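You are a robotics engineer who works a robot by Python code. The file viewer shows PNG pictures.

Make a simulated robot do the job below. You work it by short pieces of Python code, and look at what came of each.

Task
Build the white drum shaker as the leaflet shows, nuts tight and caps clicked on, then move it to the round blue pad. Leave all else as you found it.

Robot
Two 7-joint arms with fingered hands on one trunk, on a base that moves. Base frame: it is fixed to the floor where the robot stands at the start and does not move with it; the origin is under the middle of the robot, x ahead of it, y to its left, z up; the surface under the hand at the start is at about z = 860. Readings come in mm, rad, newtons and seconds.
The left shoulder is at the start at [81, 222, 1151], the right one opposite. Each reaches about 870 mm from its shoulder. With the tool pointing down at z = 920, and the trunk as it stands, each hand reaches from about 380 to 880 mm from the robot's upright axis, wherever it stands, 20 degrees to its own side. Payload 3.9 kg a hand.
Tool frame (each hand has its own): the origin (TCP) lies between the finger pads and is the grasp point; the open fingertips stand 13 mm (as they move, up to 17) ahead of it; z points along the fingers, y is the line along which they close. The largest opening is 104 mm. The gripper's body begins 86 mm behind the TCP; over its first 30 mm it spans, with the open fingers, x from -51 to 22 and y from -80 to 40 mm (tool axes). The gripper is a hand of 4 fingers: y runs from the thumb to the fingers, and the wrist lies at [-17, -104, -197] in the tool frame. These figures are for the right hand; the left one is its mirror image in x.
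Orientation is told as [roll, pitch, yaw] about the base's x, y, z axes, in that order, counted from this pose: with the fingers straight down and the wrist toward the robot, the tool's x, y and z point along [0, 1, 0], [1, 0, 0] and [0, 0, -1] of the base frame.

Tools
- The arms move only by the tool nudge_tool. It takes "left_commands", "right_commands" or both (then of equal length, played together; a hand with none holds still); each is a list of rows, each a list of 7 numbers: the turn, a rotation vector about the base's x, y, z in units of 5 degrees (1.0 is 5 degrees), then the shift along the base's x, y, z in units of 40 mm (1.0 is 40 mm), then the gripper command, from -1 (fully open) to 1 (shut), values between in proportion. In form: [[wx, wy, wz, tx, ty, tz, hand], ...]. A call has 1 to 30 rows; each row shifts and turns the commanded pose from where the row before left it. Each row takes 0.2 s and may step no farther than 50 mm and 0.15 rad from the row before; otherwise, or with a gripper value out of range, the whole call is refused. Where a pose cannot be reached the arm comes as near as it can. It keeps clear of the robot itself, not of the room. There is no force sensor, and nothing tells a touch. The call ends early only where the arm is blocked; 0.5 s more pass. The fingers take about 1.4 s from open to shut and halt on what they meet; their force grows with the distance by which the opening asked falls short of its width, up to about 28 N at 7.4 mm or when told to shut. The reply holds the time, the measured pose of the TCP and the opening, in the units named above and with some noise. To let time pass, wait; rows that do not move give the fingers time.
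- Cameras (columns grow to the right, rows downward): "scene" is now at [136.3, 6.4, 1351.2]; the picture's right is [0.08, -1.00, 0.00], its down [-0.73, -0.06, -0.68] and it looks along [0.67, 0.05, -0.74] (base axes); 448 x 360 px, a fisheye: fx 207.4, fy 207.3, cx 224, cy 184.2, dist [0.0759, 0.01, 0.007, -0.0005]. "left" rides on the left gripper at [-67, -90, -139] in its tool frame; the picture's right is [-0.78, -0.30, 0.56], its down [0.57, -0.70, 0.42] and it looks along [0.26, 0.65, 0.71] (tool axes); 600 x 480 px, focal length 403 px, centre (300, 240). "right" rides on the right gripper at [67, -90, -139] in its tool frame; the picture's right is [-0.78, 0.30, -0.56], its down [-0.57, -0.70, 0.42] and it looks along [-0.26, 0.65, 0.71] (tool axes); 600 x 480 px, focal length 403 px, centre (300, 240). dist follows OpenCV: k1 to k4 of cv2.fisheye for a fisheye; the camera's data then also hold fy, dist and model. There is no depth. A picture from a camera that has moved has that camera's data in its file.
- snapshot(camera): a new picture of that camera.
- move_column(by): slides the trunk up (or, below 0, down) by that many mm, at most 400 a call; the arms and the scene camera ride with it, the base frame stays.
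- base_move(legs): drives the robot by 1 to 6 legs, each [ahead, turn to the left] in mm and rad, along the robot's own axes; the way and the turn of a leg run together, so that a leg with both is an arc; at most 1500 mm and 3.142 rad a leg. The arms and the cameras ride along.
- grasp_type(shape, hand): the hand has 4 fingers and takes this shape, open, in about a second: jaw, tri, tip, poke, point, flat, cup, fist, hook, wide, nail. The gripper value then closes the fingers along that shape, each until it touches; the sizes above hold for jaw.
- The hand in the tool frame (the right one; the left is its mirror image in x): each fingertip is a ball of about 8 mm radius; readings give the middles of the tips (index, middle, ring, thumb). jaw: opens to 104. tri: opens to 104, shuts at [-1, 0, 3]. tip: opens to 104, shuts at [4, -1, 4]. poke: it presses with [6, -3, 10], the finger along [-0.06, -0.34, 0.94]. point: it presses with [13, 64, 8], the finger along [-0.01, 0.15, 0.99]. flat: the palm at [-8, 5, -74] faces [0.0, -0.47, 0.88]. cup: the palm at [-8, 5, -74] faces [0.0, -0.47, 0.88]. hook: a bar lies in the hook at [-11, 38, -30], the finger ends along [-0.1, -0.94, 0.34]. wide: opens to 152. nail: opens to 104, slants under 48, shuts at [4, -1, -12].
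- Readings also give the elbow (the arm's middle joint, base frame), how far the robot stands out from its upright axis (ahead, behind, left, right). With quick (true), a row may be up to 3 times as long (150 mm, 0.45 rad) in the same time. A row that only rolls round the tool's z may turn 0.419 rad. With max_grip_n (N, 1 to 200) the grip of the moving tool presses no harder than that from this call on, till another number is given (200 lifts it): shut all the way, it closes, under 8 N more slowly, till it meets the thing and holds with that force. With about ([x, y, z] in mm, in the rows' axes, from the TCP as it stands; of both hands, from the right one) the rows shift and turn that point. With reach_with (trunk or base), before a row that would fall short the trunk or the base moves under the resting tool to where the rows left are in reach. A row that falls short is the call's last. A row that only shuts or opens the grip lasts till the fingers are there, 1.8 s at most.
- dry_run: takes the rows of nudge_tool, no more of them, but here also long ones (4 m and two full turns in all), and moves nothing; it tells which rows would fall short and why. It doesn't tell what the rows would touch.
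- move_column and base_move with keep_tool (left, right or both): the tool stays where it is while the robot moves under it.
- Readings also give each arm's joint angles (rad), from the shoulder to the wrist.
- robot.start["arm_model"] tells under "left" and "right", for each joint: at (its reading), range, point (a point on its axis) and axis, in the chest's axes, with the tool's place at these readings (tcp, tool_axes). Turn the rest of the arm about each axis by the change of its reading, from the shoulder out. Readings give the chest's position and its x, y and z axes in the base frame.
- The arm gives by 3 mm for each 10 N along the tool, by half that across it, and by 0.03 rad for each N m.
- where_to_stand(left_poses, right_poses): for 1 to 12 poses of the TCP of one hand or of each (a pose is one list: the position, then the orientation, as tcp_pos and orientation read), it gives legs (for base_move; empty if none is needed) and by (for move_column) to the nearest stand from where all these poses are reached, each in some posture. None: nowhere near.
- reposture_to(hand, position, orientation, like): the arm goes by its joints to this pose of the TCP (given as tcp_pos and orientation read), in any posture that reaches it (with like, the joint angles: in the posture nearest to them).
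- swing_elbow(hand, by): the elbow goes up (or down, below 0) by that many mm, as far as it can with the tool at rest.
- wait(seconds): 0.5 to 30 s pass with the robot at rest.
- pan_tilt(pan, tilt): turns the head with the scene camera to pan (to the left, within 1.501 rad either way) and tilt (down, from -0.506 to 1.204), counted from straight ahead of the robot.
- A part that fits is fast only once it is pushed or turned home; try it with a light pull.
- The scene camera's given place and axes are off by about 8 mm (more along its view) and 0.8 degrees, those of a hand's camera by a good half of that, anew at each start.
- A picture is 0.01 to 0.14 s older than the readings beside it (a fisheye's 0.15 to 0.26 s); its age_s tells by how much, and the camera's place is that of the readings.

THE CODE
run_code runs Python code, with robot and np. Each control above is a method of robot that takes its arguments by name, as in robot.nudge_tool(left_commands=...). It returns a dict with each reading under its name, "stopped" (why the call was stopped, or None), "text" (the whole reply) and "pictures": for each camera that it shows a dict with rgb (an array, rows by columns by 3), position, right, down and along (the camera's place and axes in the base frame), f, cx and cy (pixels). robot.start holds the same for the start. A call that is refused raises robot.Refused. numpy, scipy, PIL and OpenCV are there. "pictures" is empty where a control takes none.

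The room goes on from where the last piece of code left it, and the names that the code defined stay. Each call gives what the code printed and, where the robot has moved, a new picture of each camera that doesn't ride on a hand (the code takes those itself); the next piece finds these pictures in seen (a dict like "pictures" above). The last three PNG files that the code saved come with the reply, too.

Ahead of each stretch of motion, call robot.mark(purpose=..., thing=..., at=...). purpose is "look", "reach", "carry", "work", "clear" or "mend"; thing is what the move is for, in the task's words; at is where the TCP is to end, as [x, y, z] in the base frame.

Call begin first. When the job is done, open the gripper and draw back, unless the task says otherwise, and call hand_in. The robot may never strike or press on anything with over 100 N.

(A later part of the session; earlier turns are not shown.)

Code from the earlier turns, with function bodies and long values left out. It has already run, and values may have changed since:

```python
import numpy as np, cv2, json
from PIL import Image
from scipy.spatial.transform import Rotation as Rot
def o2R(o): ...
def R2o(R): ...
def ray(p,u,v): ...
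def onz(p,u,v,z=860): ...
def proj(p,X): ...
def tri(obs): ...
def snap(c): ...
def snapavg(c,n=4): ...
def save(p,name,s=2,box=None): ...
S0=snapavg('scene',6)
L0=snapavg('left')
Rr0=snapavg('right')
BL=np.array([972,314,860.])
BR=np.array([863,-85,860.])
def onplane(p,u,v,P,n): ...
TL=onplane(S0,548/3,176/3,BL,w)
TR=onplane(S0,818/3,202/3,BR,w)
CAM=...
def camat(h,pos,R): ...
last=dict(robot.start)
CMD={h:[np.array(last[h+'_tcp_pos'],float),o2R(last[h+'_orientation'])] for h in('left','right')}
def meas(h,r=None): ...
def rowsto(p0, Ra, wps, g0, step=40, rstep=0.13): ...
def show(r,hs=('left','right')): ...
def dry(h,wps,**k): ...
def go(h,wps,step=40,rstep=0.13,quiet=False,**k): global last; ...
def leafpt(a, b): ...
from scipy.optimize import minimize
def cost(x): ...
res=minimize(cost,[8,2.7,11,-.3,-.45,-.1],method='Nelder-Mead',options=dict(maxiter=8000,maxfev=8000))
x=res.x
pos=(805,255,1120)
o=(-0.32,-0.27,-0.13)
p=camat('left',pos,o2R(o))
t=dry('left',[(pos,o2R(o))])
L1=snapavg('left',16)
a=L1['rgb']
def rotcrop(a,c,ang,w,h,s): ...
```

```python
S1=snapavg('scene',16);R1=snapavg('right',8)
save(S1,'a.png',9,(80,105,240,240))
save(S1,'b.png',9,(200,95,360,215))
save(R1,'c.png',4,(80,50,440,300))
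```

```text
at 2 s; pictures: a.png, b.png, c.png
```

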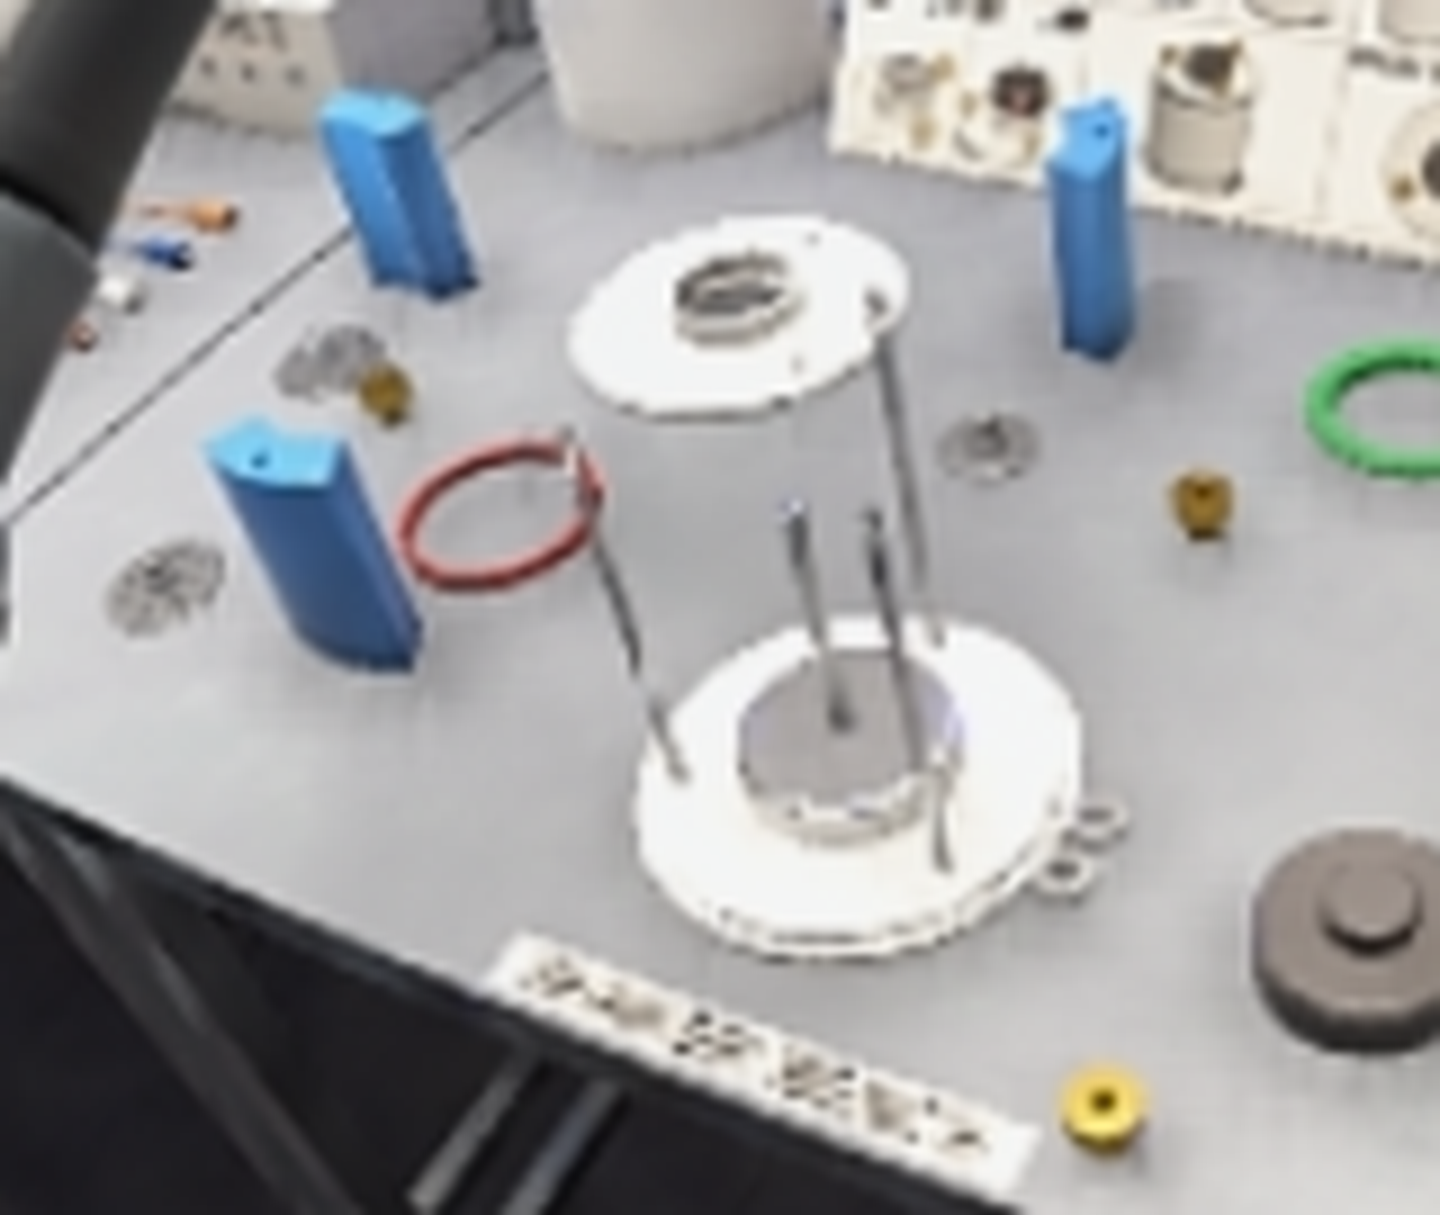

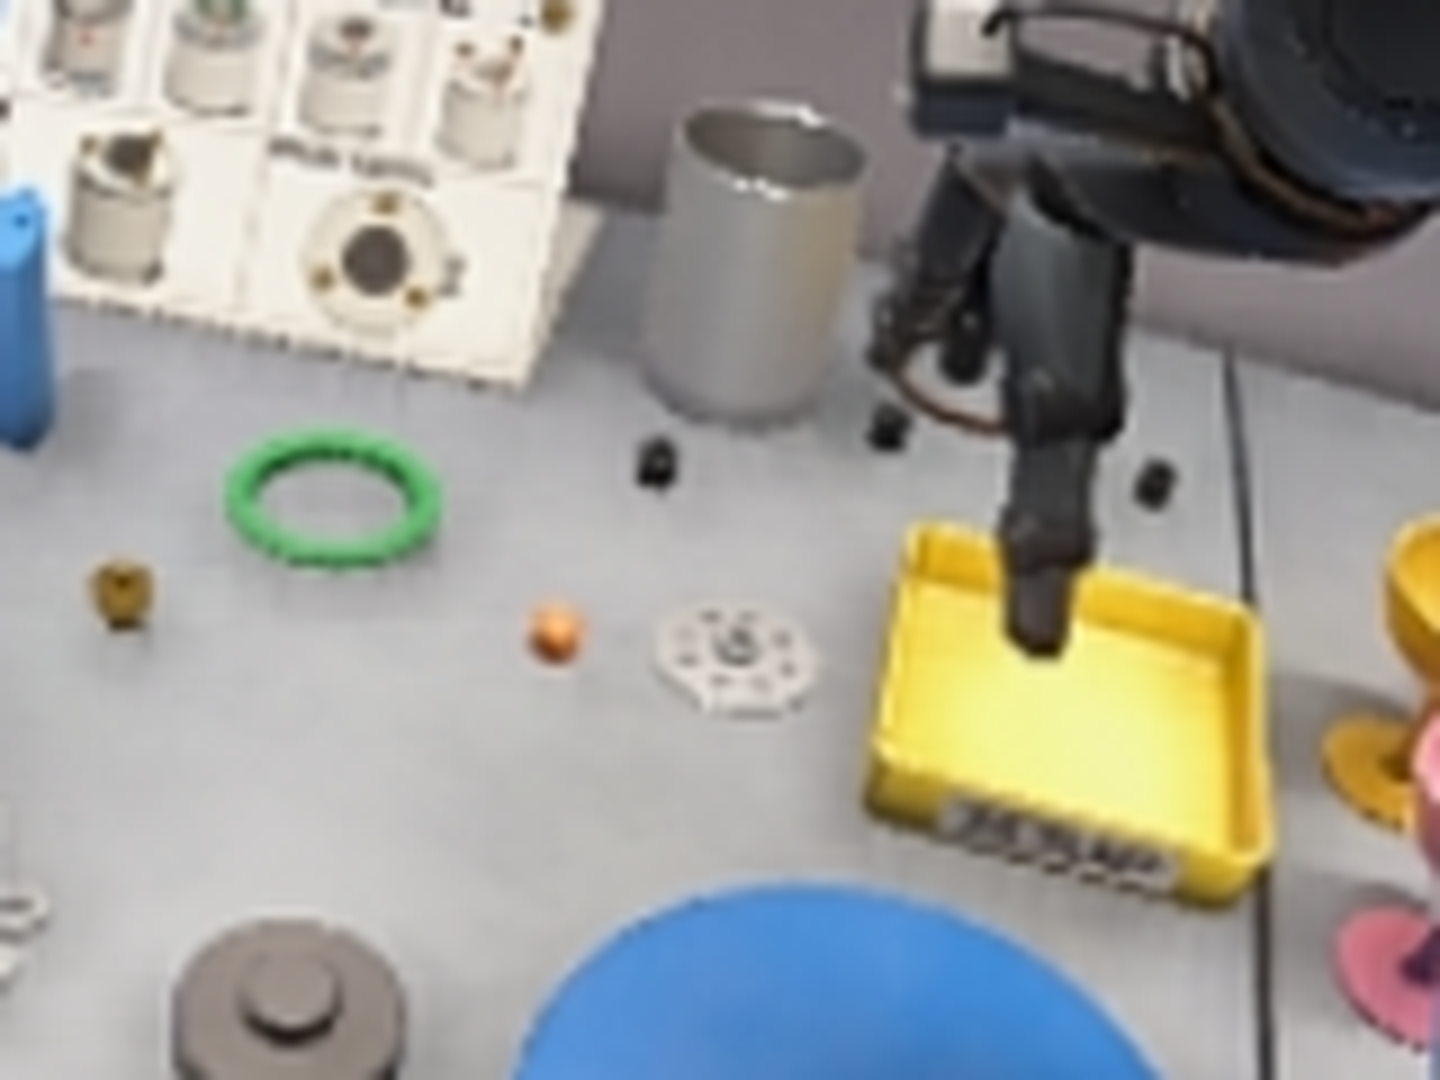

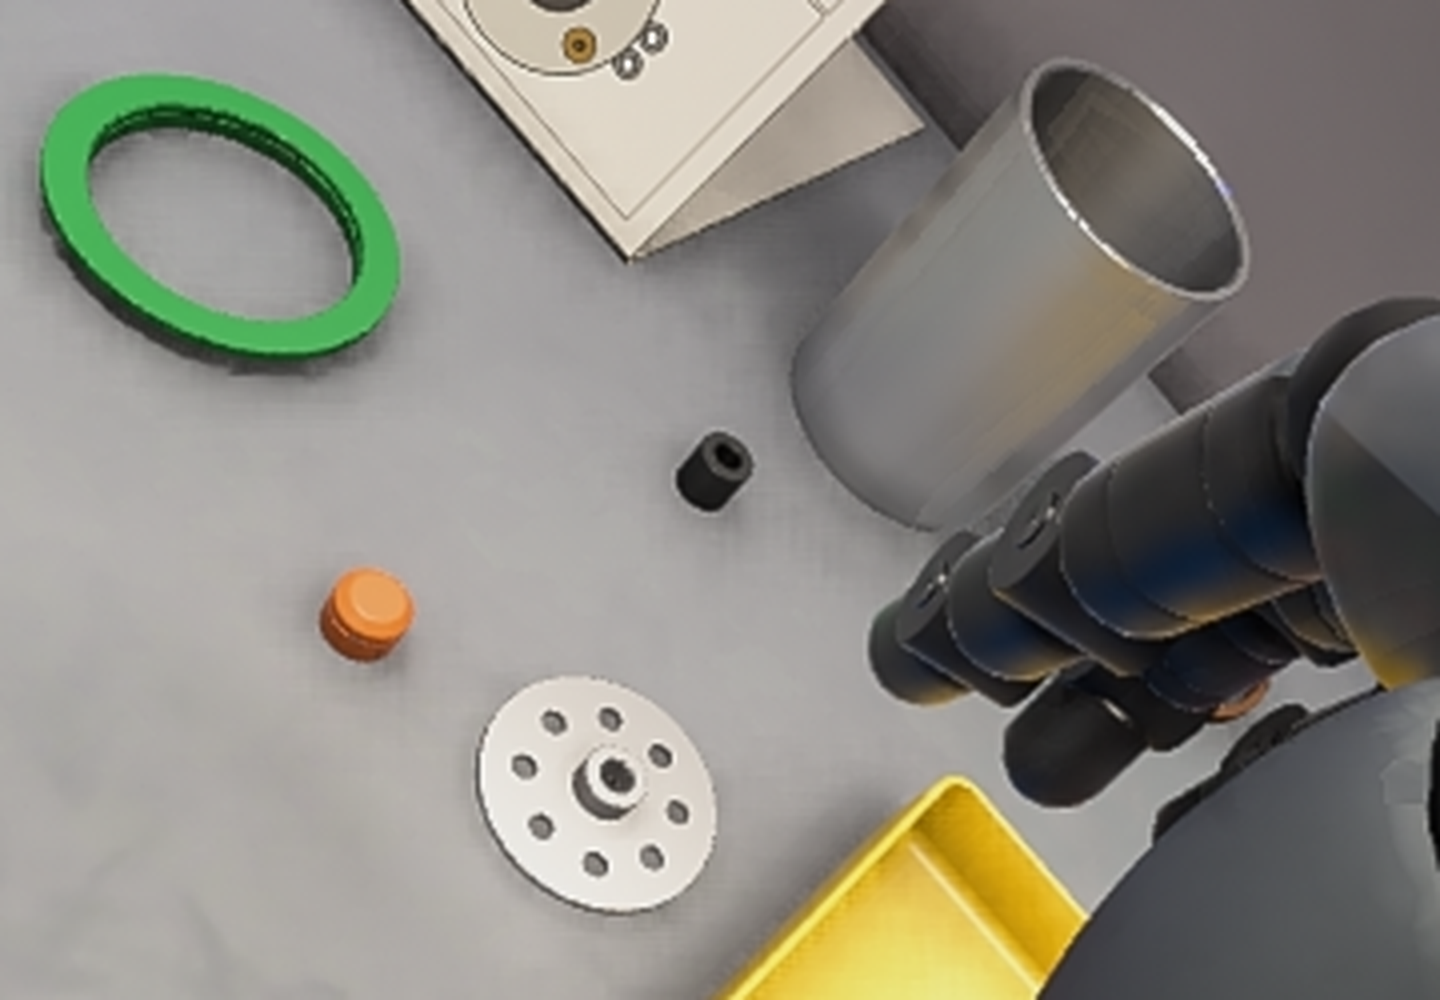

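```python
np.set_printoptions(precision=2,suppress=True)
import time
t0=time.time()
rs=[robot.snapshot(camera='left') for _ in range(12)]
print(time.time()-t0, rs[0]['time_s'],rs[-1]['time_s'])
print(rs[0]['text'])
P=np.array([r['left_tcp_pos'] for r in rs]);O=np.array([r['left_orientation'] for r in rs]);C=np.array([r['pictures']['left']['position'] for r in rs]);A=np.array([r['pictures']['left']['along'] for r in rs])
print(P.mean(0),P.std(0),O.mean(0)*1000,O.std(0)*1000,C.mean(0),C.std(0),A.std(0)*1000)
F=np.array([r['left_fingertips'] for r in rs]);print(F.mean(0),F.std(0))
```

```text
Traceback (most recent call last):
  File "code10", line 6, in <module>
    print(time.time()-t0, rs[0]['time_s'],rs[-1]['time_s'])
                          ~~~~~^^^^^^^^^^
KeyError: 'time_s'
at 2 s; pictures: none, as the robot has not moved
```

```python
print(rs[0].keys(),rs[0]['text'])
C=np.array([r['pictures']['left']['position'] for r in rs]);A=np.array([r['pictures']['left']['along'] for r in rs])
print(C,A.std(0)*1000)
print(last['text'])
p,R=meas('left');print(camat('left',p,R)['position'])
print(np.std([r['pictures']['left']['rgb'].astype(float) for r in rs],0).mean())
```

```text
dict_keys(['stopped', 'text', 'taken', 'pictures']) taken
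[[ 674.5  253.3 1244.6]
 [ 674.5  253.3 1244.6]
 [ 674.5  253.3 1244.6]
 [ 674.5  253.3 1244.6]
 [ 674.5  253.3 1244.6]
 [ 674.5  253.3 1244.6]
 [ 674.5  253.3 1244.6]
 [ 674.5  253.3 1244.6]
 [ 674.5  253.3 1244.6]
 [ 674.5  253.3 1244.6]
 [ 674.5  253.3 1244.6]
 [ 674.5  253.3 1244.6]] [0. 0. 0.]
time_s: 2.0
left_tcp_pos: [801.9, 254.8, 1120.0]
left_orientation: [-0.32, -0.267, -0.131]
left_opening: 104.0
left_shape: jaw
left_fingertips: [[-12.0, 58.3, 2.7], [10.1, 60.0, 3.7], [34.9, 60.6, -0.1], [0.1, -60.1, 1.5]]
left_joint angles: [1.187, 0.768, -0.403, 1.072, 1.147, -1.121, 0.223]
left_elbow: [343.8, 353.4, 1125.3]
right_tcp_pos: [520.2, -169.6, 1075.7]
right_orientation: [-0.002, 0.001, 0.0]
right_opening: 103.8
right_shape: jaw
right_fingertips: [[12.8, 59.8, 2.4], [-10.5, 59.9, 4.2], [-34.4, 58.5, 0.2], [-1.5, -59.5, 1.5]]
right_joint angles: [0.934, 1.19, -0.393, 2.002, -1.995, 1.651, -2.339]
right_elbow: [254.7, -454.1, 1133.8]
left joints allow a turn about the tool's z of: [0.524, -1.396]
trunk travel left (down, up): [-600.0, 340.0]
robot x, y, heading: [-0.1, 0.5, 0.0]
stands out: [878.0, 235.0, 432.0, 533.0]
chest position: [-0.7, -0.1, 1147.0]
chest axes: [[1.0, -0.0001, 0.0005], [0.0001, 1.0, -0.0003], [-0.0005, 0.0003, 1.0]]
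head pan, tilt: [0.077, 0.829]
[ 673.07  251.31 1244.19]
5.010361990015766
at 2 s; pictures: none, as the robot has not moved
```

```python
from scipy.optimize import least_squares
CORR={c:np.zeros(6) for c in('left','right','scene')}
def Rc(p): 
    M=np.stack([p['right'],p['down'],p['along']],1);U,_,Vt=np.linalg.svd(M);return U@Vt
def cor(p,c=None,x=None):
    c=c or p['cam'];x=CORR[c] if x is None else x
    M=Rc(p);q=dict(p);q['position']=np.array(p['position'])+M@x[:3];N=M@Rot.from_rotvec(x[3:]*1e-3).as_matrix()
    q['right'],q['down'],q['along']=N.T;return q
def snap(c):
    p=dict(robot.snapshot(camera=c)['pictures'][c]);p['cam']=c;return p
for p,c in((S0,'scene'),(S1,'scene'),(L0,'left'),(L1,'left'),(Rr0,'right'),(R1,'right')):p['cam']=c
def tcp_from(p):
    c=CAM[p['cam']];M=Rc(c);R=Rc(p)@M.T;return np.array(p['position'])-R@c['pos'],R
IM={'S1':S1,'L0':L0,'L1':L1,'R1':R1}
OBS=[] # (image, point, u, v, sigma)
def ob(im,s,x0,y0,d,sig=0.5):
    for k,(u,v) in d.items(): OBS.append((im,k,x0+u/s,y0+v/s,sig))
ob('S1',9,80,105,dict(post=(793,512),postb=(843,722),A=(875,295),Ab=(938,640),B=(565,433),Bb=(682,777),C=(870,515),Cb=(946,870),dS=(990,433),nut2=(1203,490),b3=(1103,131),lh1=(812,238),lh2=(797,364),BL=(830,155)),0.6)
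ob('S1',9,200,95,dict(dL=(740,638),org=(557,620),sp1=(660,450),BR=(522,388)),0.6)
ob('L0',2,0,0,dict(post=(1174,520),postb=(1186,625),A=(1076,284),Ab=(1122,500),B=(984,629),Bb=(1067,745),dS=(939,334),nut2=(1177,253),b3=(861,86),lh1=(665,316),lh2=(753,392),BL=(609,260)),0.7)
ob('L1',2.5,0,0,dict(b3=(1263,877)))
ob('R1',2,0,0,dict(nut2=(14,149)))
ob('R1',4,80,50,dict(dL=(616,774),org=(371,598),sp1=(727,457),BR=(629,264)))
PT={}
def BA(verbose=True,zs={},extra=None):
    names=sorted({o[1] for o in OBS if sum(q[1]==o[1] for q in OBS)>1})
    obs=[o for o in OBS if o[1] in names]
    for n in names:
        if n not in PT: PT[n]=tri([(cor(IM[o[0]]),o[2],o[3]) for o in obs if o[1]==n])[0]
    cams=['left','right','scene']
    x0=np.concatenate([CORR[c] for c in cams]+[PT[n] for n in names])
    byim={}
    for o in obs: byim.setdefault(o[0],[]).append(o)
    def f(x):
        r=[];X=x[18:].reshape(-1,3)
        for im,os_ in byim.items():
            i=cams.index(IM[im]['cam']);q=cor(IM[im],x=x[6*i:6*i+6])
            uv=proj(q,X[[names.index(o[1]) for o in os_]])
            r.append(((uv-np.array([o[2:4] for o in os_]))/np.array([o[4] for o in os_])[:,None]).ravel())
        r.append(x[:18]/np.array([2.8,2.8,3.5,5,5,5]*2+[4.5,4.5,7,8,8,8]))
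        for n,(z,s) in zs.items():
            if n in names: r.append([(X[names.index(n),2]-z)/s])
        if extra: r.append(extra({n:X[i] for i,n in enumerate(names)}))
        return np.concatenate(r)
    s=least_squares(f,x0,loss='soft_l1',f_scale=2)
    x=s.x
    for i,c in enumerate(cams):CORR[c]=x[6*i:6*i+6]
    for i,n in enumerate(names):PT[n]=x[18+3*i:21+3*i]
    if verbose:
        cov=np.linalg.pinv(s.jac.T@s.jac);sd=np.sqrt(np.diag(cov))
        for i,c in enumerate(cams):print(c,CORR[c],'sd',sd[6*i:6*i+6])
        for i,n in enumerate(names):
            if not n.startswith('_'):print(n,PT[n],'sd',sd[18+3*i:21+3*i],[ (o[0],np.round(proj(cor(IM[o[0]]),PT[n])[0]-o[2:4],1).tolist()) for o in obs if o[1]==n and np.linalg.norm(proj(cor(IM[o[0]]),PT[n])[0]-o[2:4])>1.2])
def vert(X):
    r=[]
    for a in('post','A','B','C'):
        if a in X and a+'b' in X: r+=list((X[a]-X[a+'b'])[:2]/0.3)
    if 'A' in X and 'B' in X: r+=[(X['A'][2]-X['B'][2])/0.2,(X['Ab'][2]-X['Bb'][2])/0.3]
    return np.array(r)
BA(zs={'BL':(860,3),'BR':(860,3)},extra=vert)
print(tcp_from(L0)[0],tcp_from(L1)[0],tcp_from(R1)[0])
```

```text
left [ 2.15  2.62  3.93 -2.65  1.55 -4.8 ] sd [2.55 2.38 2.67 3.36 2.75 3.49]
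right [ 1.52 -0.87  0.52  1.35  2.7   0.87] sd [2.54 2.36 3.11 4.5  4.76 4.64]
scene [-0.81 -2.51 -9.67  7.12  4.45  6.96] sd [3.37 3.47 4.47 4.58 4.6  5.35]
A [ 599.69  170.58 1037.17] sd [3.46 2.6  3.39] []
Ab [599.74 170.64 884.89] sd [3.46 2.61 4.98] []
B [ 527.29  247.63 1037.18] sd [3.03 2.83 3.4 ] []
BL [993.34 314.76 860.53] sd [6.22 3.52 2.93] []
BR [870.76 -85.97 860.43] sd [5.87 3.19 2.94] []
Bb [527.21 247.67 884.88] sd [3.04 2.85 4.98] []
b3 [826.93 136.82 966.34] sd [3.56 2.95 3.4 ] []
dL [ 686.19 -163.48  873.78] sd [ 8.67  3.75 10.7 ] []
dS [732.31 176.23 876.99] sd [5.35 2.86 6.05] []
lh1 [886.08 297.53 871.67] sd [10.26  3.6   8.59] []
lh2 [778.31 275.13 874.45] sd [7.13 3.23 7.45] []
nut2 [683.12  81.74 891.07] sd [3.53 2.58 3.98] []
org [681.31 -87.93 882.26] sd [6.99 2.79 8.55] []
post [540.95 188.59 998.97] sd [3.07 2.62 3.98] []
postb [540.89 188.63 901.53] sd [3.08 2.63 5.1 ] []
sp1 [ 813.47 -145.15  871.21] sd [16.57  3.82 14.29] []
[ 539.55  314.65 1121.34] [ 803.15  256.72 1120.22] [ 521.18 -169.12 1076.71]
at 2 s; pictures: none, as the robot has not moved
```

```python
def circ(p,uvs,z,s=1,x0=0,y0=0):
    q=cor(p);X=np.array([onz(q,x0+u/s,y0+v/s,z)[:2] for u,v in uvs])
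    A=np.c_[2*X,np.ones(len(X))];b=(X**2).sum(1);c=np.linalg.lstsq(A,b,rcond=None)[0]
    r=np.sqrt(c[2]+c[:2]@c[:2]);return c[:2],round(2*r,1),round(np.std(np.linalg.norm(X-c[:2],axis=1)),2)
print('lid',circ(L0,[(720,285),(789,355),(745,455),(650,494),(580,450),(620,340)],872,2))
print('lidneck',circ(L0,[(685,339),(715,368),(690,410),(650,421),(628,392),(650,351)],884,2))
print('red',circ(L0,[(690,545),(751,610),(720,678),(665,698),(610,630),(635,570)],863,2))
print('base',circ(L0,[(1165,460),(1040,500),(973,620),(1010,740),(1100,815),(1190,845)],885,2))
print('boss',circ(L0,[(1150,533),(1090,570),(1071,625),(1100,680),(1180,722)],901,2))
print('dS',circ(L0,[(955,309),(986,338),(965,370),(930,378),(902,350),(920,320)],866,2))
for z in (990,1000,1010,1020):print('drumtop',z,circ(L0,[(430,95),(457,125),(420,200),(365,252),(306,225),(345,150)],z,2),circ(S1,[(490,249),(510,263),(470,280),(420,288),(410,274),(445,255)],z,3))
for z in (990,1000,1010,1020):print('tubetop',z,circ(R1,[(1068,59),(1170,105),(1249,250),(1205,300),(1085,235),(1021,110)],z,4,80,50),circ(S1,[(760,102),(865,155),(790,196),(700,172),(677,130)],z,9,200,95))
print('tubebot',circ(R1,[(810,325),(791,385),(825,465),(880,515),(930,530)],860,4,80,50))
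print('green',circ(R1,[(140,73),(300,125),(401,260),(290,355),(130,300),(41,170)],868,4,80,50),circ(R1,[(160,104),(280,145),(362,260),(280,322),(150,275),(89,170)],868,4,80,50))
print('dL',circ(R1,[(580,676),(680,725),(718,820),(620,911),(515,860),(480,770)],863,4,80,50),circ(R1,[(615,746),(645,778),(618,804),(586,775)],873,4,80,50))
print('org',circ(R1,[(368,568),(414,610),(375,642),(330,605)],878,4,80,50))
print('sp',circ(R1,[(722,432),(752,465),(730,484),(700,455)],878,4,80,50))
print('cap',circ(S1,[(290,918),(407,1020),(170,1020),(200,950),(380,950)],880,9,200,95))
print('pad',circ(S1,[(865,579),(1003,690),(905,786),(768,670),(790,612)],865,3))
print('d3',circ(S1,[(190,540),(225,570),(140,635),(108,600),(140,555),(195,615)],863,9,80,105))
print('d4',circ(S1,[(345,325),(385,345),(300,398),(278,375),(305,340)],863,9,80,105))
q=cor(S1)
for k,(u,v) in dict(sp1=(660,450),sp2=(890,415),sp3=(1158,470)).items():print(k,onz(q,200+u/9,95+v/9,877))
```

```text
lid (array([821.81, 314.6 ]), np.float64(157.2), np.float64(1.97))
lidneck (array([820.31, 314.23]), np.float64(63.8), np.float64(0.8))
red (array([681.57, 382.27]), np.float64(91.9), np.float64(0.3))
base (array([542.34, 189.06]), np.float64(151.3), np.float64(0.56))
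boss (array([541.46, 187.76]), np.float64(73.6), np.float64(0.29))
dS (array([733.91, 175.9 ]), np.float64(44.4), np.float64(0.31))
drumtop 990 (array([1103.92,  426.36]), np.float64(177.1), np.float64(2.57)) (array([1101.92,  430.53]), np.float64(168.2), np.float64(5.87))
drumtop 1000 (array([1079.27,  419.63]), np.float64(170.5), np.float64(2.48)) (array([1075.68,  419.09]), np.float64(163.7), np.float64(5.71))
drumtop 1010 (array([1054.61,  412.91]), np.float64(163.8), np.float64(2.38)) (array([1049.44,  407.66]), np.float64(159.1), np.float64(5.55))
drumtop 1020 (array([1029.96,  406.18]), np.float64(157.1), np.float64(2.28)) (array([1023.2 ,  396.22]), np.float64(154.6), np.float64(5.39))
tubetop 990 (array([ 894.57, -191.59]), np.float64(92.8), np.float64(2.09)) (array([ 883.09, -184.68]), np.float64(88.8), np.float64(1.67))
tubetop 1000 (array([ 874.18, -187.65]), np.float64(88.7), np.float64(1.99)) (array([ 862.76, -179.49]), np.float64(86.4), np.float64(1.63))
tubetop 1010 (array([ 853.8 , -183.71]), np.float64(84.6), np.float64(1.9)) (array([ 842.44, -174.31]), np.float64(84.0), np.float64(1.58))
tubetop 1020 (array([ 833.41, -179.77]), np.float64(80.5), np.float64(1.81)) (array([ 822.11, -169.13]), np.float64(81.6), np.float64(1.54))
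tubebot (array([ 895.97, -191.92]), np.float64(91.6), np.float64(0.69))
green (array([771.97,   3.65]), np.float64(93.3), np.float64(0.64)) (array([771.59,   3.67]), np.float64(71.2), np.float64(0.92))
dL (array([ 687.39, -164.74]), np.float64(69.8), np.float64(0.22)) (array([ 686.51, -163.59]), np.float64(17.3), np.float64(0.06))
org (array([683.  , -88.95]), np.float64(21.3), np.float64(0.02))
sp (array([ 805.36, -144.12]), np.float64(19.0), np.float64(0.19))
cap (array([488.64,   8.43]), np.float64(76.2), np.float64(0.44))
pad (array([ 449.6 , -178.55]), np.float64(233.1), np.float64(0.83))
d3 (array([635.22, 532.97]), np.float64(59.1), np.float64(1.26))
d4 (array([796.46, 525.61]), np.float64(57.9), np.float64(1.09))
sp1 [ 805.9  -143.05  877.  ]
sp2 [ 846.54 -257.15  877.  ]
sp3 [ 820.42 -384.32  877.  ]
at 2 s; pictures: none, as the robot has not moved
```

```python
AM=robot.start['arm_model']
def fk(h,q):
    m=AM[h];T=np.eye(4);pts=[]
    for i in range(7):
        a=np.array(m['axis'][i]);a=a/np.linalg.norm(a);c=np.array(m['point'][i])
        pts.append(T[:3,:3]@c+T[:3,3])
        Ri=Rot.from_rotvec(a*(q[i]-m['at'][i])).as_matrix();Ti=np.eye(4);Ti[:3,:3]=Ri;Ti[:3,3]=c-Ri@c;T=T@Ti
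    return T[:3,:3]@np.array(m['tcp'])+T[:3,3],T[:3,:3]@np.array(m['tool_axes']).T,np.array(pts)
def ik(h,p,R,q0,stand=(0,0,0),cz=1148,margin=0.05):
    Rz=Rot.from_euler('z',stand[2]).as_matrix();pc=Rz.T@(np.array(p,float)-[stand[0],stand[1],cz]);Rc_=Rz.T@R
    lo,hi=np.array(AM[h]['range']).T;lo=lo+margin;hi=hi-margin;q0=np.clip(q0,lo+1e-3,hi-1e-3)
    def f(q):
        t,Q,_=fk(h,q);return np.r_[t-pc,300*Rot.from_matrix(Q@Rc_.T).as_rotvec(),0.3*(q-q0)]
    s=least_squares(f,q0,bounds=(lo,hi),max_nfev=60);return s.x,np.linalg.norm(s.fun[:6])
print(fk('left',last['left_joint angles'])[0]+last['chest position'])
def Y(deg,pitch=0,roll=0): return o2R([np.radians(roll),np.radians(pitch),np.radians(deg)])
def yawrange(h,p,stand,cz=1148,pitch=0):
    ok=[]
    for sgn in(1,-1):
        q=np.array(AM[h]['at'])
        for d in range(0,181,15):
            if sgn<0 and d==0: q,e=ik(h,p,Y(0,pitch),q,stand,cz);continue
            q,e=ik(h,p,Y(sgn*d,pitch),q,stand,cz)
            if e<1.5: ok.append(sgn*d)
    return sorted(ok)
def rng(l):
    if not l:return '-'
    out=[];a=b=l[0]
    for x in l[1:]:
        if x-b>15:out.append((a,b));a=x
        b=x
    return out+[(a,b)]
t0=time.time()
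for stand in[(0,0,0),(100,0,0),(130,170,-0.2)]:
    print(stand)
    for h,n,p in[('right','sp3',(820,-384,875)),('right','tube',(896,-192,980)),('right','post',(541,188,1010)),('right','posthi',(541,188,1150)),('left','post',(541,188,1010)),('left','posthi',(541,188,1150)),('left','drum',(975,400,990)),('left','b2',(853,499,950))]:
        print('  ',h,n,rng(yawrange(h,p,stand)))
print(time.time()-t0)
```

```text
[ 802.3   254.79 1119.43]
(0, 0, 0)
   right sp3 -
   right tube -
   right post [(-60, 45), (120, 120)]
   right posthi [(-45, 45), (120, 120)]
   left post [(-180, 135)]
   left posthi [(-150, 135)]
   left drum -
   left b2 -
(100, 0, 0)
   right sp3 [(-90, -15)]
   right tube [(-45, 0)]
   right post [(-180, -165), (-90, 60), (120, 180)]
   right posthi [(-75, 60), (135, 165)]
   left post [(-180, -60), (75, 120)]
   left posthi [(-180, -15), (45, 120)]
   left drum -
   left b2 [(0, 60)]
(130, 170, -0.2)
   right sp3 [(-60, -45)]
   right tube [(-30, -30)]
   right post [(-180, 45), (105, 180)]
   right posthi [(-180, -180), (-120, 45)]
   left post [(-180, -90), (60, 105)]
   left posthi [(-180, -75), (30, 105)]
   left drum [(-30, 45)]
   left b2 [(-75, 120)]
71.40719270706177
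at 2 s; pictures: none, as the robot has not moved
```

```python
def rod(a,t):
    K=np.array([[0,-a[2],a[1]],[a[2],0,-a[0]],[-a[1],a[0],0]]);return np.eye(3)+np.sin(t)*K+(1-np.cos(t))*K@K
def logR(R):
    v=np.array([R[2,1]-R[1,2],R[0,2]-R[2,0],R[1,0]-R[0,1]])/2;s=np.linalg.norm(v);c=(np.trace(R)-1)/2
    return v*(np.arctan2(s,c)/s) if s>1e-7 else (v if c>0 else Rot.from_matrix(R).as_rotvec())
KM={h:dict(a=np.array(AM[h]['axis'])/np.linalg.norm(AM[h]['axis'],axis=1)[:,None],c=np.array(AM[h]['point']),at=np.array(AM[h]['at']),rng=np.array(AM[h]['range']),tcp=np.array(AM[h]['tcp']),R=np.array(AM[h]['tool_axes']).T) for h in AM}
def fkJ(h,q):
    m=KM[h];R=np.eye(3);t=np.zeros(3);P=np.zeros((7,3));A=np.zeros((7,3))
    for i in range(7):
        c=m['c'][i];P[i]=R@c+t;A[i]=R@m['a'][i];Ri=rod(m['a'][i],q[i]-m['at'][i]);t=t+R@(c-Ri@c);R=R@Ri
    p=R@m['tcp']+t;return p,R@m['R'],np.r_[np.cross(A,p-P).T,300*A.T],P
def ik(h,p,R,q0,stand=(0,0,0),cz=1148,margin=0.06,it=40):
    Rz=rod([0,0,1],stand[2]);pc=Rz.T@(np.array(p,float)-[stand[0],stand[1],cz]);Rt=Rz.T@R
    lo=KM[h]['rng'][:,0]+margin;hi=KM[h]['rng'][:,1]-margin;lo=lo.copy();lo[3]=0.45;q=np.clip(q0,lo,hi)
    for k in range(it):
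        t,Q,J,_=fkJ(h,q);e=np.r_[pc-t,300*logR(Rt@Q.T)];n=np.linalg.norm(e)
        if n<0.3:break
        e=e*min(1,120/n);free=np.ones(7)
        for _ in range(3):
            Jf=J*free;dq=Jf.T@np.linalg.solve(Jf@Jf.T+100*np.eye(6),e);bad=((q<=lo)&(dq<0))|((q>=hi)&(dq>0))
            if not bad.any():break
            free[bad]=0
        q=np.clip(q+dq,lo,hi)
    return q,n
def yawrange(h,p,stand,cz=1148,pitch=0,mx=90):
    ok=[];q00,e=ik(h,p,Y(0,pitch),KM[h]['at'],stand,cz)
    if e<1.5:ok.append(0)
    for sgn in(1,-1):
        q=q00
        for d in range(15,mx+1,15):
            q,e=ik(h,p,Y(sgn*d,pitch),q,stand,cz,it=25)
            if e<1.5: ok.append(sgn*d)
    return sorted(ok)
t0=time.time()
for stand in[(60,0,0),(80,0,-0.1),(100,0,-0.28),(100,0,0)]:
  for cz in(1148,1250):
    print(stand,cz)
    print('   ',' | '.join(f"{h[0]} {n} {rng(yawrange(h,p,stand,cz))}" for h,n,p in[('right','sp3',(820,-384,875)),('right','sp2',(847,-257,875)),('right','tube',(896,-192,980)),('right','post',(541,188,1000)),('right','posthi',(541,188,1150)),('left','post',(541,188,1000)),('left','dM',(635,533,875)),('left','ring',(541,188,920))]))
print(time.time()-t0)
```

```text
(60, 0, 0) 1148
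    r sp3 [(-60, -15)] | r sp2 [(-45, -15)] | r tube - | r post [(-75, 60)] | r posthi [(-60, 60)] | l post [(-90, 0), (45, 90)] | l dM [(-75, 90)] | l ring [(-90, 75)]
(60, 0, 0) 1250
    r sp3 [(-45, -15)] | r sp2 [(-15, -15)] | r tube - | r post [(-75, 60)] | r posthi [(-75, 60)] | l post [(-90, 75)] | l dM [(-60, 90)] | l ring [(-90, 75)]
(80, 0, -0.1) 1148
    r sp3 [(-60, -15)] | r sp2 [(-45, -15)] | r tube - | r post [(-75, 60)] | r posthi [(-60, 60)] | l post [(-90, -60), (75, 75)] | l dM [(-90, 90)] | l ring [(-90, -45), (-15, 60)]
(80, 0, -0.1) 1250
    r sp3 [(-30, -15)] | r sp2 [(-15, -15)] | r tube - | r post [(-60, 60)] | r posthi [(-75, 60)] | l post [(-90, 60)] | l dM [(-75, 90)] | l ring [(-90, 75)]
(100, 0, -0.28) 1148
    r sp3 [(-45, -15)] | r sp2 [(-15, -15)] | r tube - | r post [(-45, 60)] | r posthi [(-45, 45)] | l post [(-90, -75), (90, 90)] | l dM [(-90, 90)] | l ring [(-90, -30)]
(100, 0, -0.28) 1250
    r sp3 - | r sp2 - | r tube - | r post [(-30, 60)] | r posthi [(-45, 60)] | l post [(-90, -30), (45, 60)] | l dM [(-90, 90)] | l ring [(-90, -45), (15, 75)]
(100, 0, 0) 1148
    r sp3 [(-90, -15)] | r sp2 [(-75, 0)] | r tube [(-45, 0)] | r post [(-90, 60)] | r posthi [(-75, 60)] | l post [(-90, -60), (75, 75)] | l dM [(-90, 90)] | l ring [(-90, 45)]
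(100, 0, 0) 1250
    r sp3 [(-75, -15)] | r sp2 [(-60, 0)] | r tube [(-30, 0)] | r post [(-90, 60), (90, 90)] | r posthi [(-90, 60)] | l post [(-90, 60)] | l dM [(-75, 90)] | l ring [(-90, 75)]
8.330868244171143
at 2 s; pictures: none, as the robot has not moved
```

```python
def marg(h,q): return np.min(np.minimum(q-KM[h]['rng'][:,0],KM[h]['rng'][:,1]-q))
def ikpath(h,p,R,stand,cz,q=None):
    q=KM[h]['at'].copy() if q is None else np.array(q)
    t,Q,_,_=fkJ(h,q);Rz=rod([0,0,1],stand[2]);t=Rz@t+[stand[0],stand[1],cz];Q=Rz@Q;rv=logR(R@Q.T)
    for s in np.linspace(0.1,1,10):
        q,e=ik(h,t+(np.array(p)-t)*s,Rot.from_rotvec(rv*s).as_matrix()@Q,q,stand,cz)
    return q,e
for stand in[(95,6,0.12),(110,8,0.14)]:
  for cz in(1220,1260):
    print(stand,cz)
    for h,n,p,R in[('right','sp3',(820,-384,870),Y(-40)),('right','sp2',(847,-257,870),Y(-30)),('right','sp1',(806,-143,870),Y(-30)),('right','tube',(896,-192,970),Y(-20)),('right','tubeup',(880,-192,1100),Y(-20)),('right','post',(541,188,990),Y(-47)),('right','posthi',(541,188,1160),Y(-47)),('left','post',(541,188,990),Y(13)),('left','view',(400,300,1000),Y(-12)),('left','view2',(400,300,1020),Y(-12,-10)),('left','view3',(711,255,1010),Y(-137)),('left','dM',(635,533,870),Y(13))]:
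        q,e=ikpath(h,p,R,stand,cz);print('  ',h,n,'e %.1f'%e,q,'m %.2f'%marg(h,q))
```

```text
(95, 6, 0.12) 1220
   right sp3 e 0.1 [ 0.7   1.   -0.54  1.04 -2.5   1.11 -2.19] m 0.36
   right sp2 e 0.1 [ 0.83  0.83 -0.64  1.03 -2.56  1.14 -2.19] m 0.30
   right sp1 e 0.0 [ 0.86  0.74 -0.74  1.25 -2.66  1.34 -1.94] m 0.21
   right tube e 0.1 [ 1.09  0.73 -0.64  0.85 -2.48  1.18 -2.44] m 0.39
   right tubeup e 0.0 [ 1.23  0.84 -0.61  0.97 -2.4   1.42 -2.47] m 0.46
   right post e 0.0 [ 1.63  0.13 -1.35  1.26 -2.    1.95 -0.83] m 0.06
   right posthi e 0.0 [ 2.1   0.28 -1.45  1.2  -1.55  1.95 -0.97] m 0.06
   left post e 0.0 [ 0.36  0.71 -0.67  2.43  0.25 -1.82  1.11] m 0.08
   left view e 93.0 [-1.09  1.72  0.85  2.45  1.46 -0.72  0.42] m 0.06
   left view2 e 111.6 [-1.09  1.53  0.87  2.45  1.59 -0.62  0.15] m 0.06
   left view3 e 3.8 [ 1.51  0.46 -1.23  0.45  2.07 -1.95 -2.12] m 0.06
   left dM e 0.0 [ 0.18  1.03 -0.27  1.63  0.78 -0.95  0.44] m 0.88
(95, 6, 0.12) 1260
   right sp3 e 0.1 [ 0.68  0.94 -0.56  0.96 -2.54  1.03 -2.18] m 0.32
   right sp2 e 0.1 [ 0.81  0.77 -0.65  0.95 -2.6   1.06 -2.18] m 0.26
   right sp1 e 0.0 [ 0.83  0.69 -0.76  1.17 -2.7   1.26 -1.92] m 0.16
   right tube e 0.1 [ 1.05  0.69 -0.65  0.8  -2.5   1.11 -2.43] m 0.36
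   right tubeup e 0.0 [ 1.16  0.83 -0.61  0.99 -2.42  1.36 -2.44] m 0.45
   right post e 0.2 [ 1.51  0.09 -1.33  1.24 -2.13  1.95 -0.84] m 0.06
   right posthi e 0.0 [ 1.99  0.25 -1.42  1.24 -1.64  1.95 -0.91] m 0.06
   left post e 0.0 [ 0.35  0.82 -0.78  2.4   0.23 -1.68  1.21] m 0.11
   left view e 69.1 [ 0.01 -0.34  0.21  2.45  0.   -1.95 -0.62] m 0.06
   left view2 e 71.7 [-1.09  1.59  0.2   2.45 -0.37 -0.3   1.6 ] m 0.06
   left view3 e 5.4 [ 1.4   0.41 -0.96  0.45  1.78 -1.95 -2.13] m 0.06
   left dM e 0.0 [ 0.19  0.98 -0.32  1.56  0.74 -0.87  0.43] m 0.96
(110, 8, 0.14) 1220
   right sp3 e 0.1 [ 0.61  1.07 -0.51  1.15 -2.48  1.12 -2.15] m 0.39
   right sp2 e 0.0 [ 0.76  0.9  -0.62  1.15 -2.55  1.17 -2.15] m 0.31
   right sp1 e 0.0 [ 0.81  0.8  -0.73  1.35 -2.65  1.37 -1.9 ] m 0.22
   right tube e 0.0 [ 1.02  0.81 -0.63  0.99 -2.46  1.23 -2.39] m 0.40
   right tubeup e 0.0 [ 1.17  0.92 -0.59  1.1  -2.38  1.46 -2.43] m 0.49
   right post e 0.0 [ 1.65  0.16 -1.38  1.33 -1.94  1.95 -0.77] m 0.06
   right posthi e 0.0 [ 2.11  0.31 -1.47  1.27 -1.5   1.95 -0.91] m 0.06
   left post e 0.0 [ 0.27  0.52 -0.64  2.43  0.09 -1.88  0.95] m 0.08
   left view e 101.3 [-1.09  1.72  0.86  2.45  1.51 -0.73  0.37] m 0.06
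   left view2 e 119.1 [-1.09  1.51  0.88  2.45  1.68 -0.64  0.06] m 0.06
   left view3 e 0.2 [ 1.44  0.53 -1.08  0.66  1.98 -1.95 -2.01] m 0.06
   left dM e 0.0 [ 0.16  1.03 -0.27  1.68  0.77 -0.95  0.45] m 0.83
(110, 8, 0.14) 1260
   right sp3 e 0.1 [ 0.6   1.01 -0.53  1.07 -2.52  1.05 -2.14] m 0.34
   right sp2 e 0.1 [ 0.74  0.85 -0.64  1.07 -2.59  1.09 -2.14] m 0.27
   right sp1 e 0.0 [ 0.78  0.75 -0.75  1.28 -2.7   1.29 -1.89] m 0.17
   right tube e 0.1 [ 0.98  0.78 -0.64  0.95 -2.49  1.15 -2.38] m 0.37
   right tubeup e 0.0 [ 1.1   0.91 -0.6   1.12 -2.39  1.4  -2.4 ] m 0.47
   right post e 0.2 [ 1.53  0.12 -1.37  1.3  -2.07  1.95 -0.77] m 0.06
   right posthi e 0.0 [ 2.    0.28 -1.44  1.31 -1.6   1.95 -0.85] m 0.06
   left post e 0.0 [ 0.23  0.63 -0.72  2.4   0.08 -1.74  1.05] m 0.11
   left view e 77.5 [-1.09  1.85  0.22  2.45 -0.09 -0.38  1.55] m 0.06
   left view2 e 76.2 [-1.09  1.58  0.18  2.45 -0.45 -0.28  1.66] m 0.06
   left view3 e 0.2 [ 1.35  0.46 -0.93  0.61  1.79 -1.95 -2.05] m 0.06
   left dM e 0.0 [ 0.16  0.98 -0.32  1.6   0.73 -0.87  0.44] m 0.91
at 2 s; pictures: none, as the robot has not moved
```

```python
def emu(h,wps,stand,dz,cur=(0,0,0)):
    Rz=rod([0,0,1],stand[2]);Rn=rod([0,0,1],cur[2])
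    w=[(Rn@Rz.T@(np.array(p,float)-[stand[0],stand[1],dz])+[cur[0],cur[1],0],Rn@Rz.T@R) for p,R in wps]
    t=dry(h,w);return t.split('\n')[0][:260]
for stand,dz in[((95,5,0.1),80),((95,0,0.0),80),((95,5,0.1),0)]:
    print(stand,dz)
    for yaw in(-55,-47,-17,15,45):
        print(' R post',yaw,emu('right',[((820,-200,1080),Y(-25)),((541,188,1080),Y(yaw)),((541,188,985),Y(yaw)),((541,188,1160),Y(yaw))],stand,dz))
    print(' sp3',emu('right',[((820,-384,950),Y(-35)),((820,-384,868),Y(-35))],stand,dz))
    print(' tube',emu('right',[((896,-192,1030),Y(-20)),((896,-192,970),Y(-20))],stand,dz))
    for p,yaw in[((637,344,1020),-100),((560,370,1020),-70),((711,255,1010),-137),((541,188,1000),13),((541,188,1000),-107)]:
        print(' L',p,yaw,emu('left',[((p[0],p[1],1100),Y(yaw)),(p,Y(yaw))],stand,dz))
```

```text
(95, 5, 0.1) 80
 R post -55 every row is in reach
 R post -47 every row is in reach
 R post -17 every row is in reach
 R post 15 every row is in reach
 R post 45 every row is in reach
 sp3 every row is in reach
 tube every row is in reach
 L (637, 344, 1020) -100 every row is in reach
 L (560, 370, 1020) -70 every row is in reach
 L (711, 255, 1010) -137 left hand would fall short: row 3, 4, 5, 6, 7 (row 3: the arm is stretched; short by 4.0 mm and 0.07 rad; another posture of the arm reaches the last pose; with reach_with the robot looks for a place from which the rows are in reach)
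 L (541, 188, 1000) 13 every row is in reach
 L (541, 188, 1000) -107 every row is in reach
(95, 0, 0.0) 80
 R post -55 right hand would fall short: row 6, 7, 8, 9 (row 6: the arm would meet the other arm; short by 21.0 mm and 0.017 rad; another posture of the arm reaches the last pose; with reach_with the robot looks for a place from which the rows are in reach)
 R post -47 right hand would fall short: row 6, 7, 8, 9 (row 6: the arm would meet the other arm; short by 18.0 mm and 0.017 rad; another posture of the arm reaches the last pose; with reach_with the robot looks for a place from which the rows are in reach)
 R post -17 right hand would fall short: row 7, 8 (row 7: the arm would meet the other arm; short by 73.0 mm and 0.0 rad; another posture of the arm reaches the last pose; with reach_with the robot looks for a place from which the rows are in reach)
 R post 15 every row is in reach
 R post 45 every row is in reach
 sp3 every row is in reach
 tube every row is in reach
 L (637, 344, 1020) -100 every row is in reach
 L (560, 370, 1020) -70 every row is in reach
 L (711, 255, 1010) -137 every row is in reach
 L (541, 188, 1000) 13 left hand would fall short: row 3, 4 (row 3: joint 4, 6 at its end (1 is at the shoulder); short by 28.0 mm and 0.035 rad; another posture of the arm reaches the last pose; with reach_with the robot looks for a place from which the rows are in reach)
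 L (541, 188, 1000) -107 every row is in reach
(95, 5, 0.1) 0
 R post -55 every row is in reach
 R post -47 every row is in reach
 R post -17 every row is in reach
 R post 15 every row is in reach
 R post 45 every row is in reach
 sp3 every row is in reach
 tube every row is in reach
 L (637, 344, 1020) -100 every row is in reach
 L (560, 370, 1020) -70 every row is in reach
 L (711, 255, 1010) -137 left hand would fall short: row 3, 4, 5, 6, 7 (row 3: the arm is stretched; short by 10.0 mm and 0.157 rad; another posture of the arm reaches the last pose; with reach_with the robot looks for a place from which the rows are in reach)
 L (541, 188, 1000) 13 left hand would fall short: row 4 (row 4: joint 4, 6 at its end (1 is at the shoulder); short by 50.0 mm and 0.0 rad; another posture of the arm reaches the last pose; with reach_with the robot looks for a place from which the rows are in reach)
 L (541, 188, 1000) -107 every row is in reach
at 2 s; pictures: scene
```

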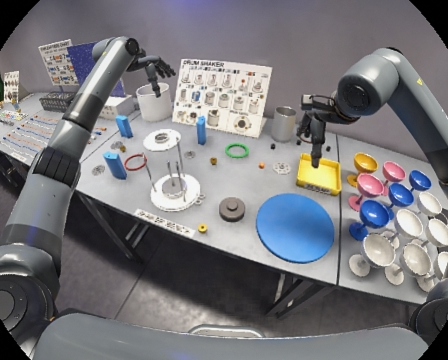

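```python
def sync(hs=('left','right')):
    for h in hs:
        CMD[h]=list(tcp_from(snap(h)))
robot.mark(purpose='reach',thing='black spacer',at=[806,-143,872])
r=robot.move_column(by=80);print(r['stopped'])
r=robot.base_move(legs=[[95,0.1]]);print(r['stopped'])
r=robot.grasp_type(shape='tri',hand='right');last=r
print(r['text'])
sync();print(CMD)
S2=snapavg('scene',8);L2=snapavg('left',4);R2=snapavg('right',4)
save(S2,'s.png',3);save(L2,'l.png',2);save(R2,'r.png',2)
```

```text
None
None
time_s: 6.3
left_tcp_pos: [870.3, 337.9, 1198.9]
left_orientation: [-0.32, -0.269, -0.03]
left_opening: 104.0
left_shape: jaw
left_fingertips: [[-12.0, 58.3, 2.7], [10.1, 60.0, 3.7], [34.9, 60.6, -0.1], [0.1, -60.1, 1.5]]
left_joint angles: [1.196, 0.773, -0.419, 1.068, 1.157, -1.114, 0.227]
left_elbow: [400.7, 394.5, 1205.9]
right_tcp_pos: [630.1, -111.3, 1154.5]
right_orientation: [0.0, 0.0, 0.1]
right_opening: 103.6
right_shape: tri
right_fingertips: [[12.8, 59.8, 2.4], [-10.5, 59.9, 4.2], [-30.4, -6.3, -52.6], [-1.5, -59.5, 1.5]]
right_joint angles: [0.944, 1.194, -0.398, 1.998, -1.99, 1.649, -2.337]
right_elbow: [395.7, -424.0, 1210.7]
trunk travel left (down, up): [-678.0, 262.0]
robot x, y, heading: [94.4, 3.2, 0.099]
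stands out: [880.0, 239.0, 432.0, 534.0]
chest position: [95.8, 4.6, 1225.6]
chest axes: [[0.9951, 0.0991, -0.0002], [-0.0991, 0.9951, 0.0], [0.0002, 0.0, 1.0]]
head pan, tilt: [0.077, 0.829]
{'left': [array([ 871.04,  338.12, 1200.05]), array([[ 0.11,  0.96,  0.24],
       [ 0.95, -0.03, -0.32],
       [-0.3 ,  0.26, -0.92]])], 'right': [array([ 631.09, -112.27, 1154.55]), array([[-0.1,  1. , -0. ],
       [ 1. ,  0.1,  0. ],
       [ 0. , -0. , -1. ]])]}
at 6 s; pictures: scene, s.png, l.png, r.png
```

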